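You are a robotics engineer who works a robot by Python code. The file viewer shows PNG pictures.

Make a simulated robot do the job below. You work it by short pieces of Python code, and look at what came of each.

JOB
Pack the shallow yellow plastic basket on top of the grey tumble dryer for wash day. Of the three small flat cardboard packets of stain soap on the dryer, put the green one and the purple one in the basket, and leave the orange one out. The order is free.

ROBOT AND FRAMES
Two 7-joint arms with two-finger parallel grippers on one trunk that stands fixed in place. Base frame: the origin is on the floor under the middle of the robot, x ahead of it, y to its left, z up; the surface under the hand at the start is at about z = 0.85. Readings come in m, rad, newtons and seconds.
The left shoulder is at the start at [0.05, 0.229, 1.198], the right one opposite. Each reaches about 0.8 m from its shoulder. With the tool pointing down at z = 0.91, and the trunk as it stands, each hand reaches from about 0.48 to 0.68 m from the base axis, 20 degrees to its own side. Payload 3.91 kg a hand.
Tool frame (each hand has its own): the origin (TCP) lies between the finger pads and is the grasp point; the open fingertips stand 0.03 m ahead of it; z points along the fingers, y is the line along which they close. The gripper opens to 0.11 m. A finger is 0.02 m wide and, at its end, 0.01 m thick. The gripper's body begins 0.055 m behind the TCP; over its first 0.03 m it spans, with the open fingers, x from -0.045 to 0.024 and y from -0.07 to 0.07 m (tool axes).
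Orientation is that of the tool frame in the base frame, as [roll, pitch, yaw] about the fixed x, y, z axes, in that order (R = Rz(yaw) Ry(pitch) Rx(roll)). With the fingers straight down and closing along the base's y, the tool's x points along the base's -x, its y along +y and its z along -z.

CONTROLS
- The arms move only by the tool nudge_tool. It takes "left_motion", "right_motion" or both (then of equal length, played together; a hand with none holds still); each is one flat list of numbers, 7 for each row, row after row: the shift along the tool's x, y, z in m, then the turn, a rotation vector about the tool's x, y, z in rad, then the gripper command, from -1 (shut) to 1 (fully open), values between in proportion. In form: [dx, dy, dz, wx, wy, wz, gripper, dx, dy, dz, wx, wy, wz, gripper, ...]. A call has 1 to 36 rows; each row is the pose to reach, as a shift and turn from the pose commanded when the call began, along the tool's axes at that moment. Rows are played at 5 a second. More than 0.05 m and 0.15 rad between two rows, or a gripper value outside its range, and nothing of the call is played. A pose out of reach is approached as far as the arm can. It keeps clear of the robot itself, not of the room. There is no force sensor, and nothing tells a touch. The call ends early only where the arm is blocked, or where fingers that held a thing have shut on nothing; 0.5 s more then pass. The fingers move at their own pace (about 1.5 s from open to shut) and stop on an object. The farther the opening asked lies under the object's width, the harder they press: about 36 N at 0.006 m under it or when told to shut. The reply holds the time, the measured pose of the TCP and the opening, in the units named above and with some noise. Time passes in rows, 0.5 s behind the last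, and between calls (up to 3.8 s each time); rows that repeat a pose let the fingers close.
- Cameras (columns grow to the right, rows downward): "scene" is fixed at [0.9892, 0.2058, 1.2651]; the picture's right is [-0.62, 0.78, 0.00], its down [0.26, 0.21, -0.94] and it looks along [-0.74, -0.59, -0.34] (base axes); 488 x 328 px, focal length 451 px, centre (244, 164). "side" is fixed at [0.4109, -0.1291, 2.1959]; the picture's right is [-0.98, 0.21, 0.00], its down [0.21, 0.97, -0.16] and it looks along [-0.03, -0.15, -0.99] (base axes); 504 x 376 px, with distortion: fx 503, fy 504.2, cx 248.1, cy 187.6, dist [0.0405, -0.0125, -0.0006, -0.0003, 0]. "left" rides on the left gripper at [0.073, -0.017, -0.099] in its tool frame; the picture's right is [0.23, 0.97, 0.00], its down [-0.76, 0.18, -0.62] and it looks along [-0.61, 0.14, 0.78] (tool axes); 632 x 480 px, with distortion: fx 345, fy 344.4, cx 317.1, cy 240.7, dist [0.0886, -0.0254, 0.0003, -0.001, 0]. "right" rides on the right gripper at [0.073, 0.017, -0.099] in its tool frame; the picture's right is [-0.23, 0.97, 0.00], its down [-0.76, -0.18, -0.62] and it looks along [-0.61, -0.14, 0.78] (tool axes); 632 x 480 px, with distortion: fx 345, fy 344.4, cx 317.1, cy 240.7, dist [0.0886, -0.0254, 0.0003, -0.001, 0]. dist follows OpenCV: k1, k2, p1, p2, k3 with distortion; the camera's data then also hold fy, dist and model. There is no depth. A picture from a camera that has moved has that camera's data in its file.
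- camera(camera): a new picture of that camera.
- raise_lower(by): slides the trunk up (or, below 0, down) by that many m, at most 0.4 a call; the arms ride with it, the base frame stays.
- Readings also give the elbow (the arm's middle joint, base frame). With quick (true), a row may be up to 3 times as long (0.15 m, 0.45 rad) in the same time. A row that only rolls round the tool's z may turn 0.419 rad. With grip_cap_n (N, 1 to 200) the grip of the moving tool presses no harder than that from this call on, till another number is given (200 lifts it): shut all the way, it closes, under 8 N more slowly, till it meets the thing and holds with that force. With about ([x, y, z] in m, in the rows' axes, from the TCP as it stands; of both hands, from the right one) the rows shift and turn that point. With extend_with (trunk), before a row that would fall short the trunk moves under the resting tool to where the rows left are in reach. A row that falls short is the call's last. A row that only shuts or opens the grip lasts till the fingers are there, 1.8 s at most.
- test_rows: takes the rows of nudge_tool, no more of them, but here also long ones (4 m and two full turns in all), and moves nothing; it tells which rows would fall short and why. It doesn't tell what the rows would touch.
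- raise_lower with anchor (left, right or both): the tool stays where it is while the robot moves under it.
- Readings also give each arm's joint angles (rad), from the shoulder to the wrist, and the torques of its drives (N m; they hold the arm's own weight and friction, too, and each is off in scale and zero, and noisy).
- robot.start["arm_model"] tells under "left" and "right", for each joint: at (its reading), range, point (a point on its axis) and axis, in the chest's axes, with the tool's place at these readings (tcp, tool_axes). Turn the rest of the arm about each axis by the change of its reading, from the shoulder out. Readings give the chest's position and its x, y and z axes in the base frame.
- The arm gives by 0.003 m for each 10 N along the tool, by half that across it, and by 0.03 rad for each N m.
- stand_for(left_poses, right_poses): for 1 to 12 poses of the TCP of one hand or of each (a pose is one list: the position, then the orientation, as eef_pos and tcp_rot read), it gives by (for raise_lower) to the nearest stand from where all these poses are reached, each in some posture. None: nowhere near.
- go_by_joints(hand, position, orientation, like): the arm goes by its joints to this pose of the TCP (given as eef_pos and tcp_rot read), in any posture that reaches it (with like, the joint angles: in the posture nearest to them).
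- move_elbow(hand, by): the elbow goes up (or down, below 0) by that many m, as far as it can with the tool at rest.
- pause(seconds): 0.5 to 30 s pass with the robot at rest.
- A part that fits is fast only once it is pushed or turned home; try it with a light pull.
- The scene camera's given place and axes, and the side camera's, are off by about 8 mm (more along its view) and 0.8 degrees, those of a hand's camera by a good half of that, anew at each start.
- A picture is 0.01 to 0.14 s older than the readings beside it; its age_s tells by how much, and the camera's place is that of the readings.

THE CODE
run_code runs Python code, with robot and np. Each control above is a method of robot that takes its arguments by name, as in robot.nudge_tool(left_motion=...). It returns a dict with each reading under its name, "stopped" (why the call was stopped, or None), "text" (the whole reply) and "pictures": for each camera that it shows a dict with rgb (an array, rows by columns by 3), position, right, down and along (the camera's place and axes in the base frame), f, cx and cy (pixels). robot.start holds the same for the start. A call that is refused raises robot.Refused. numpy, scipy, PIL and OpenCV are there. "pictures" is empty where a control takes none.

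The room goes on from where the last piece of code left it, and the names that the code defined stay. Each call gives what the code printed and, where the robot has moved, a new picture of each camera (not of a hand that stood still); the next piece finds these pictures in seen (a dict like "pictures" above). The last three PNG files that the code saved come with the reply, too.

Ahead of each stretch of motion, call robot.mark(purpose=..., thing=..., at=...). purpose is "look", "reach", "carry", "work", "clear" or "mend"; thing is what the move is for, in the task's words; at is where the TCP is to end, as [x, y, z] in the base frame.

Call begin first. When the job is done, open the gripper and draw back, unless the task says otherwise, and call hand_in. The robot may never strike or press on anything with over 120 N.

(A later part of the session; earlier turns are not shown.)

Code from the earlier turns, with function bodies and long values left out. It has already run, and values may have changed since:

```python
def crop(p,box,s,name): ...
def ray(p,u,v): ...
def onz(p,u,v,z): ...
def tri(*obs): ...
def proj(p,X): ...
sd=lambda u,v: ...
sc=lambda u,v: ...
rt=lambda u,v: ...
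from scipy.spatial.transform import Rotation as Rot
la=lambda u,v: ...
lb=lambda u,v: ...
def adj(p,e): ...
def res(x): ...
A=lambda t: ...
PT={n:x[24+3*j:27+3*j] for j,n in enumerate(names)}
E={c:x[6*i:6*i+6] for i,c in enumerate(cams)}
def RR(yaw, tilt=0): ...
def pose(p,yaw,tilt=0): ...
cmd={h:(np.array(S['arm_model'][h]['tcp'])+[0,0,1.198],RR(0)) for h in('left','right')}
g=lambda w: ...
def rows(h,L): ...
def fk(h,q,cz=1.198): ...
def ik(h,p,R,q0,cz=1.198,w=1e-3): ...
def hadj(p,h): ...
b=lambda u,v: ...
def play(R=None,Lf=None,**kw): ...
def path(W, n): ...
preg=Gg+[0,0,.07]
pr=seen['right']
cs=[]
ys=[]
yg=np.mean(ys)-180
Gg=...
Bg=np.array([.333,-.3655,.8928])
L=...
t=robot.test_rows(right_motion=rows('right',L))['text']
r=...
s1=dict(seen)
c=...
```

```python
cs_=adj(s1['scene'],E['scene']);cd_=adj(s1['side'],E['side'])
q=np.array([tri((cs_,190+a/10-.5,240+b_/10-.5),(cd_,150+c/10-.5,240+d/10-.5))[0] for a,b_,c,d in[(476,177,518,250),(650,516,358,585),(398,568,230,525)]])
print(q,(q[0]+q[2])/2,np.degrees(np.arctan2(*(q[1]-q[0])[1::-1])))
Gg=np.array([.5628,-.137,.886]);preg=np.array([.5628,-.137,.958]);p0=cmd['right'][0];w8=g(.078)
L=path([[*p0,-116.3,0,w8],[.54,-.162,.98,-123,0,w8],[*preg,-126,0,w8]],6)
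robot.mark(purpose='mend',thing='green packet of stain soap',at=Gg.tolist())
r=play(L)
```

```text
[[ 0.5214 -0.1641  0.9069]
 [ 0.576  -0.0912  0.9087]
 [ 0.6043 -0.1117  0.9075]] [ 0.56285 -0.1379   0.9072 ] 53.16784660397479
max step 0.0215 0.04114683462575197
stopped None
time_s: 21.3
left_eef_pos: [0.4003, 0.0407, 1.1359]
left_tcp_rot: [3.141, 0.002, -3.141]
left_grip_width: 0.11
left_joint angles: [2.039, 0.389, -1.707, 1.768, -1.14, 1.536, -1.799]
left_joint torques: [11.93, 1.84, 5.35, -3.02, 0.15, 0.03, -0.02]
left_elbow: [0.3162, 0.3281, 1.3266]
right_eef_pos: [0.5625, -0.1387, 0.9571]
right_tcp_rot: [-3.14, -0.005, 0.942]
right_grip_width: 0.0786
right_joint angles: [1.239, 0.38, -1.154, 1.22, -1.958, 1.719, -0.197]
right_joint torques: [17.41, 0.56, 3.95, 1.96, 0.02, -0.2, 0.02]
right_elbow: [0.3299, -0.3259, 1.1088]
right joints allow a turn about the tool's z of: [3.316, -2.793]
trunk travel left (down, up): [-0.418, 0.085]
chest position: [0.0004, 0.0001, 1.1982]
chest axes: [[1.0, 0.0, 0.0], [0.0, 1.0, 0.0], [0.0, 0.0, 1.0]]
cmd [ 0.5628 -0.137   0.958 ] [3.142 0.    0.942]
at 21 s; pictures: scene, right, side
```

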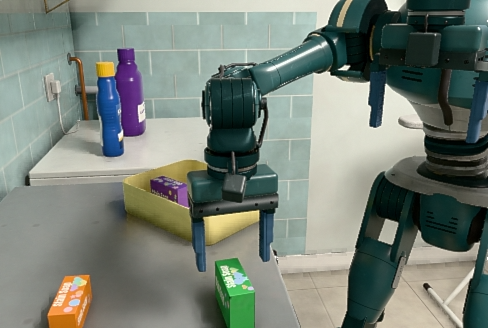

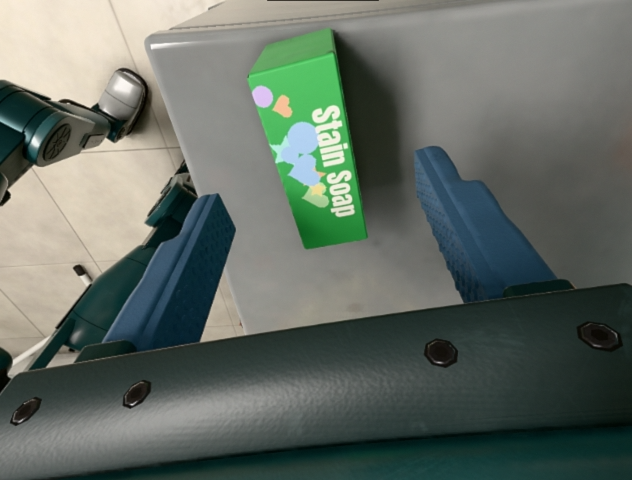

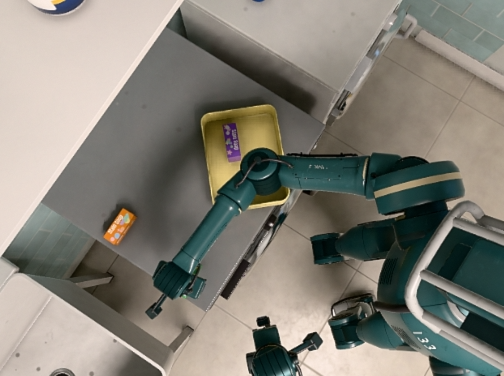

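```python
pr=seen['right'];cs=[];ys=[]
for c in(pr,hadj(pr,'right')):
    q=np.array([onz(c,u,v,.9075) for u,v in[(304,249),(368,238),(335.5,50),(248,77)]]);d=(q[3]+q[2]-q[0]-q[1])/2
    cs.append(q.mean(0));ys.append(np.degrees(np.arctan2(d[1],d[0])))
    print(q.mean(0).round(4),ys[-1])
Gg=np.array([.5625,-.1365,.886]);yg=-126.4;Rg=RR(yg)
L=[(preg+(Gg-preg)*s,Rg,g(w_)) for s,w_ in[(.15,.075),(.45,.07),(.75,.064),(.93,.06),(1,.06)]]+[(Gg,Rg,-1)]
r=play(L,grip_cap_n=200)
```

```text
[ 0.5626 -0.1379  0.9075] 53.699124069663
[ 0.5597 -0.1372  0.9075] 53.378782597575686
stopped None
time_s: 23.4
left_eef_pos: [0.4003, 0.0407, 1.1359]
left_tcp_rot: [3.141, 0.002, -3.141]
left_grip_width: 0.11
left_joint angles: [2.039, 0.389, -1.707, 1.768, -1.14, 1.536, -1.799]
left_joint torques: [11.78, 1.67, 5.35, -3.09, 0.12, 0.06, -0.04]
left_elbow: [0.3162, 0.3281, 1.3266]
right_eef_pos: [0.5634, -0.1374, 0.8846]
right_tcp_rot: [3.138, -0.002, 0.936]
right_grip_width: 0.0349
right_joint angles: [1.143, 0.356, -1.21, 1.145, -2.019, 1.578, -0.222]
right_joint torques: [17.22, 0.2, 3.61, 1.79, 0.08, -0.12, -0.05]
right_elbow: [0.3243, -0.3208, 1.0823]
right joints allow a turn about the tool's z of: [3.491, -2.793]
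trunk travel left (down, up): [-0.418, 0.085]
chest position: [0.0004, 0.0001, 1.1982]
chest axes: [[1.0, 0.0, 0.0], [0.0, 1.0, 0.0], [0.0, 0.0, 1.0]]
cmd [ 0.5625 -0.1365  0.886 ] [3.142 0.    0.935]
at 23 s; pictures: scene, right, side
```

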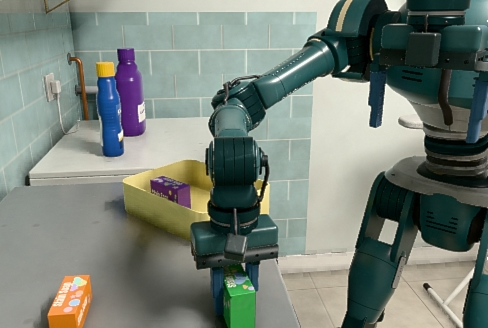

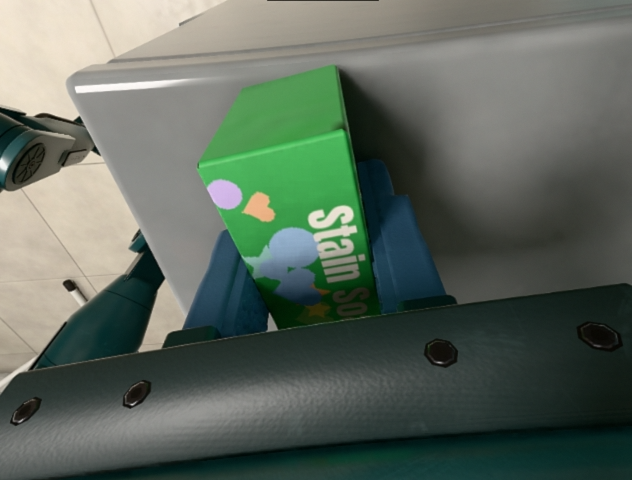

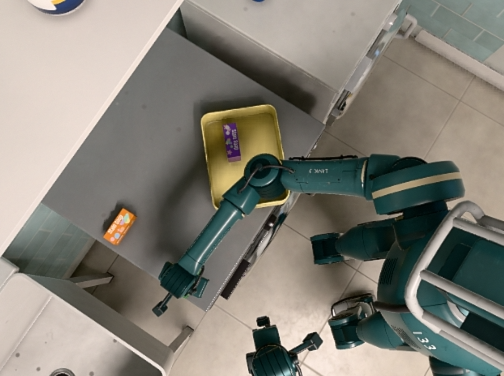

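```python
held0=seen['right']['rgb'].copy()
Bg=np.array([.333,-.3655,.8893])
robot.mark(purpose='carry',thing='green packet of stain soap',at=Bg.tolist())
G1=Gg+[-.002,-.002,.022]
r=play([(Gg+(G1-Gg)*s,Rg,-1) for s in(.25,.65,1)])
```

```text
stopped None
time_s: 24.4
left_eef_pos: [0.4004, 0.0407, 1.1359]
left_tcp_rot: [3.141, 0.002, -3.141]
left_grip_width: 0.11
left_joint angles: [2.039, 0.389, -1.707, 1.768, -1.138, 1.536, -1.799]
left_joint torques: [11.99, 1.53, 5.29, -3.07, 0.15, 0.06, -0.01]
left_elbow: [0.3162, 0.3281, 1.3266]
right_eef_pos: [0.56, -0.1393, 0.9083]
right_tcp_rot: [3.138, -0.002, 0.936]
right_grip_width: 0.0349
right_joint angles: [1.171, 0.38, -1.197, 1.196, -1.998, 1.623, -0.201]
right_joint torques: [18.5, 0.24, 4.17, 1.69, 0.11, -0.06, -0.05]
right_elbow: [0.3246, -0.3266, 1.0921]
right joints allow a turn about the tool's z of: [3.491, -2.793]
trunk travel left (down, up): [-0.418, 0.085]
chest position: [0.0005, 0.0001, 1.1982]
chest axes: [[1.0, 0.0, -0.0001], [0.0, 1.0, 0.0], [0.0001, 0.0, 1.0]]
cmd [ 0.5605 -0.1385  0.908 ] [3.142 0.    0.935]
at 24 s; pictures: scene, right, side
```

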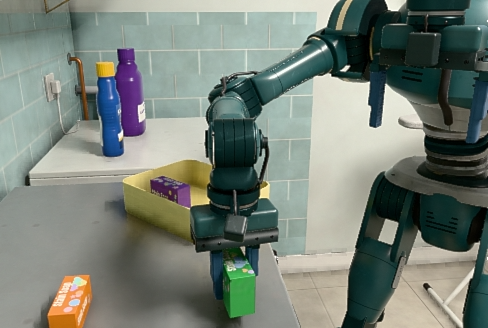

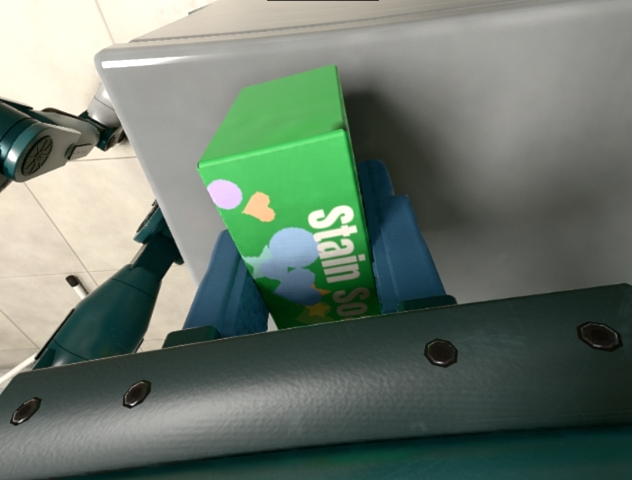

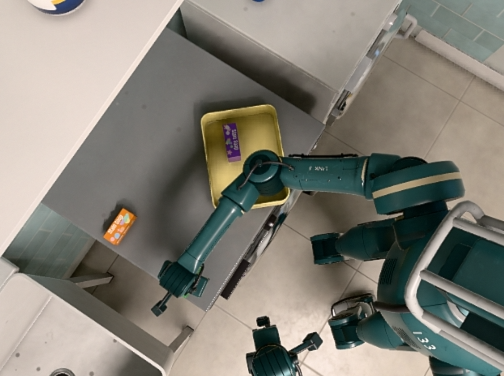

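```python
Bg=np.array([.333,-.365,.8888])
L=path([[*G1,yg,0,-1],[.54,-.162,.945,-123,0,-1],[.49,-.217,.98,-115,0,-1],[.42,-.285,.989,-104,0,-1],[.347,-.354,.977,-95,0,-1],[.3335,-.3648,.935,-93.3,0,-1],[*Bg,-93.3,0,-1]],19)
t=robot.test_rows(right_motion=rows('right',L))['text'];print(t)
if t.startswith('every'):
    r=play(L)
```

```text
max step 0.0307 0.0556963261548491
every row is in reach
stopped None
time_s: 28.5
left_eef_pos: [0.4002, 0.0407, 1.136]
left_tcp_rot: [3.141, 0.002, -3.141]
left_grip_width: 0.11
left_joint angles: [2.04, 0.389, -1.705, 1.766, -1.138, 1.538, -1.799]
left_joint torques: [11.95, 1.19, 5.42, -2.99, 0.09, 0.04, -0.01]
left_elbow: [0.3162, 0.3281, 1.3266]
right_eef_pos: [0.3338, -0.3656, 0.889]
right_tcp_rot: [3.141, 0.001, 1.51]
right_grip_width: 0.0349
right_joint angles: [0.768, 1.435, -1.131, 2.112, -1.848, 1.318, -0.824]
right_joint torques: [6.41, 6.86, 3.79, 0.7, 0.06, -0.17, -0.05]
right_elbow: [0.0983, -0.5345, 1.1603]
right joints allow a turn about the tool's z of: [3.84, -2.094]
trunk travel left (down, up): [-0.418, 0.085]
chest position: [-0.0009, -0.0001, 1.1984]
chest axes: [[1.0, 0.0, 0.0001], [0.0, 1.0, 0.0], [-0.0001, 0.0, 1.0]]
cmd [ 0.333  -0.365   0.8888] [3.142 0.    1.513]
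at 29 s; pictures: scene, right, side
```

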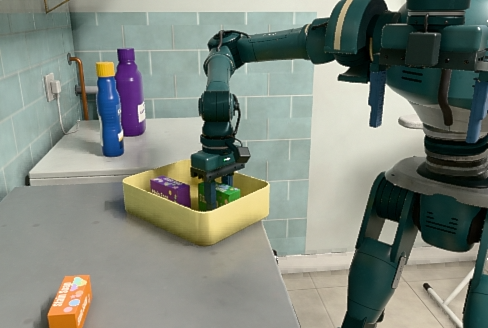

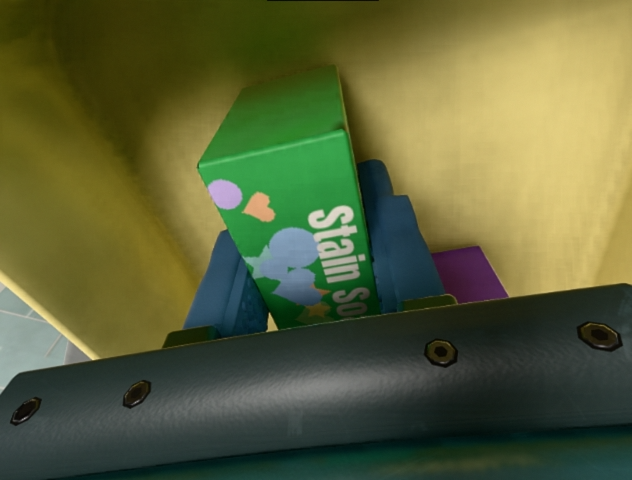

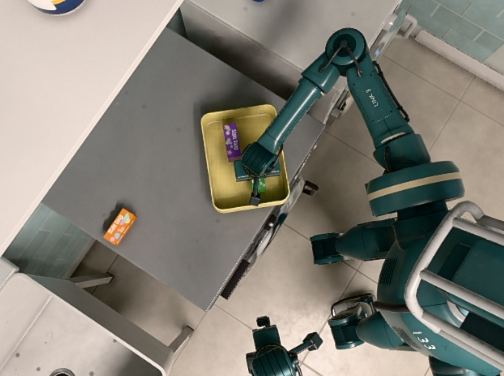

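```python
Rb=RR(-93.3);w=g(.06)
end=np.array([.34,-.35,1.06])
L=[(Bg,Rb,w)]+path([[*Bg,-93.3,0,w],[.333,-.365,.96,-93.3,0,w],[.336,-.358,1.02,-93.3,0,1],[*end,-93.3,0,1]],7)
t=robot.test_rows(right_motion=rows('right',L))['text'];print(t)
if t.startswith('every'):
    robot.mark(purpose='clear',thing='green packet of stain soap',at=end.tolist())
    r=play(L)
```

```text
max step 0.0304 0.0
every row is in reach
stopped None
time_s: 31.0
left_eef_pos: [0.4003, 0.0407, 1.1359]
left_tcp_rot: [3.141, 0.002, -3.141]
left_grip_width: 0.11
left_joint angles: [2.04, 0.389, -1.705, 1.766, -1.138, 1.538, -1.799]
left_joint torques: [11.86, 1.81, 5.05, -3.05, 0.19, 0.07, 0.01]
left_elbow: [0.3162, 0.3281, 1.3266]
right_eef_pos: [0.34, -0.35, 1.0591]
right_tcp_rot: [3.137, 0.001, 1.512]
right_grip_width: 0.1101
right_joint angles: [1.066, 1.419, -0.836, 2.185, -1.499, 1.801, -0.764]
right_joint torques: [8.26, 5.23, 3.93, 0.14, 0.16, -0.01, -0.09]
right_elbow: [0.1105, -0.5338, 1.1818]
right joints allow a turn about the tool's z of: [3.665, -2.094]
trunk travel left (down, up): [-0.418, 0.085]
chest position: [-0.0007, -0.0001, 1.1984]
chest axes: [[1.0, 0.0, -0.0001], [0.0, 1.0, 0.0], [0.0001, 0.0, 1.0]]
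cmd [ 0.34 -0.35  1.06] [3.142 0.    1.513]
at 31 s; pictures: scene, right, side
```

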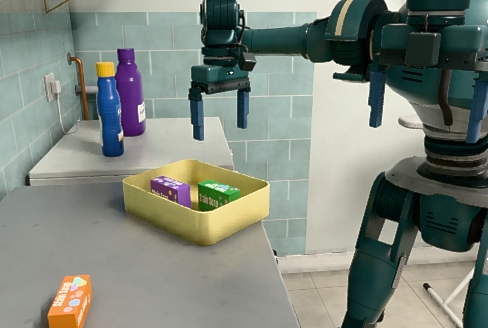

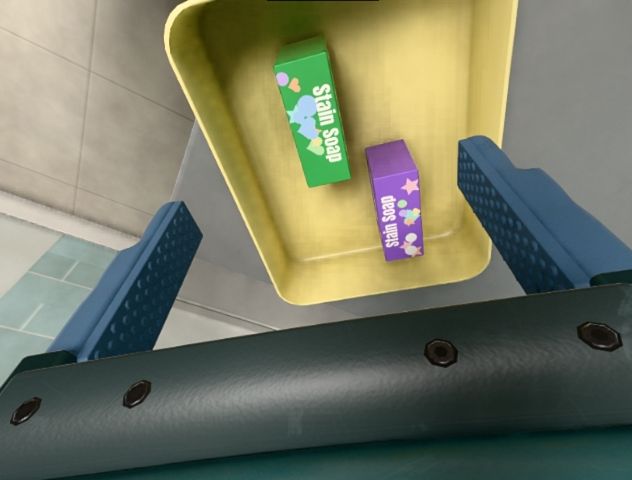

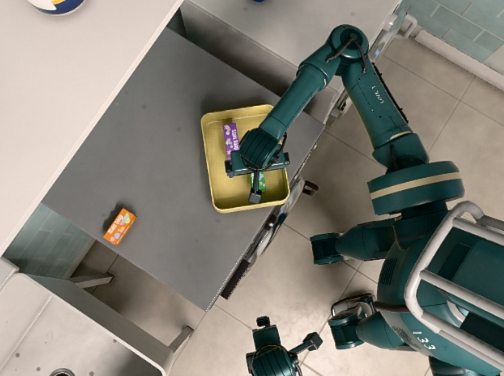

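Request:
hand_in()

```text
Handed in.
```

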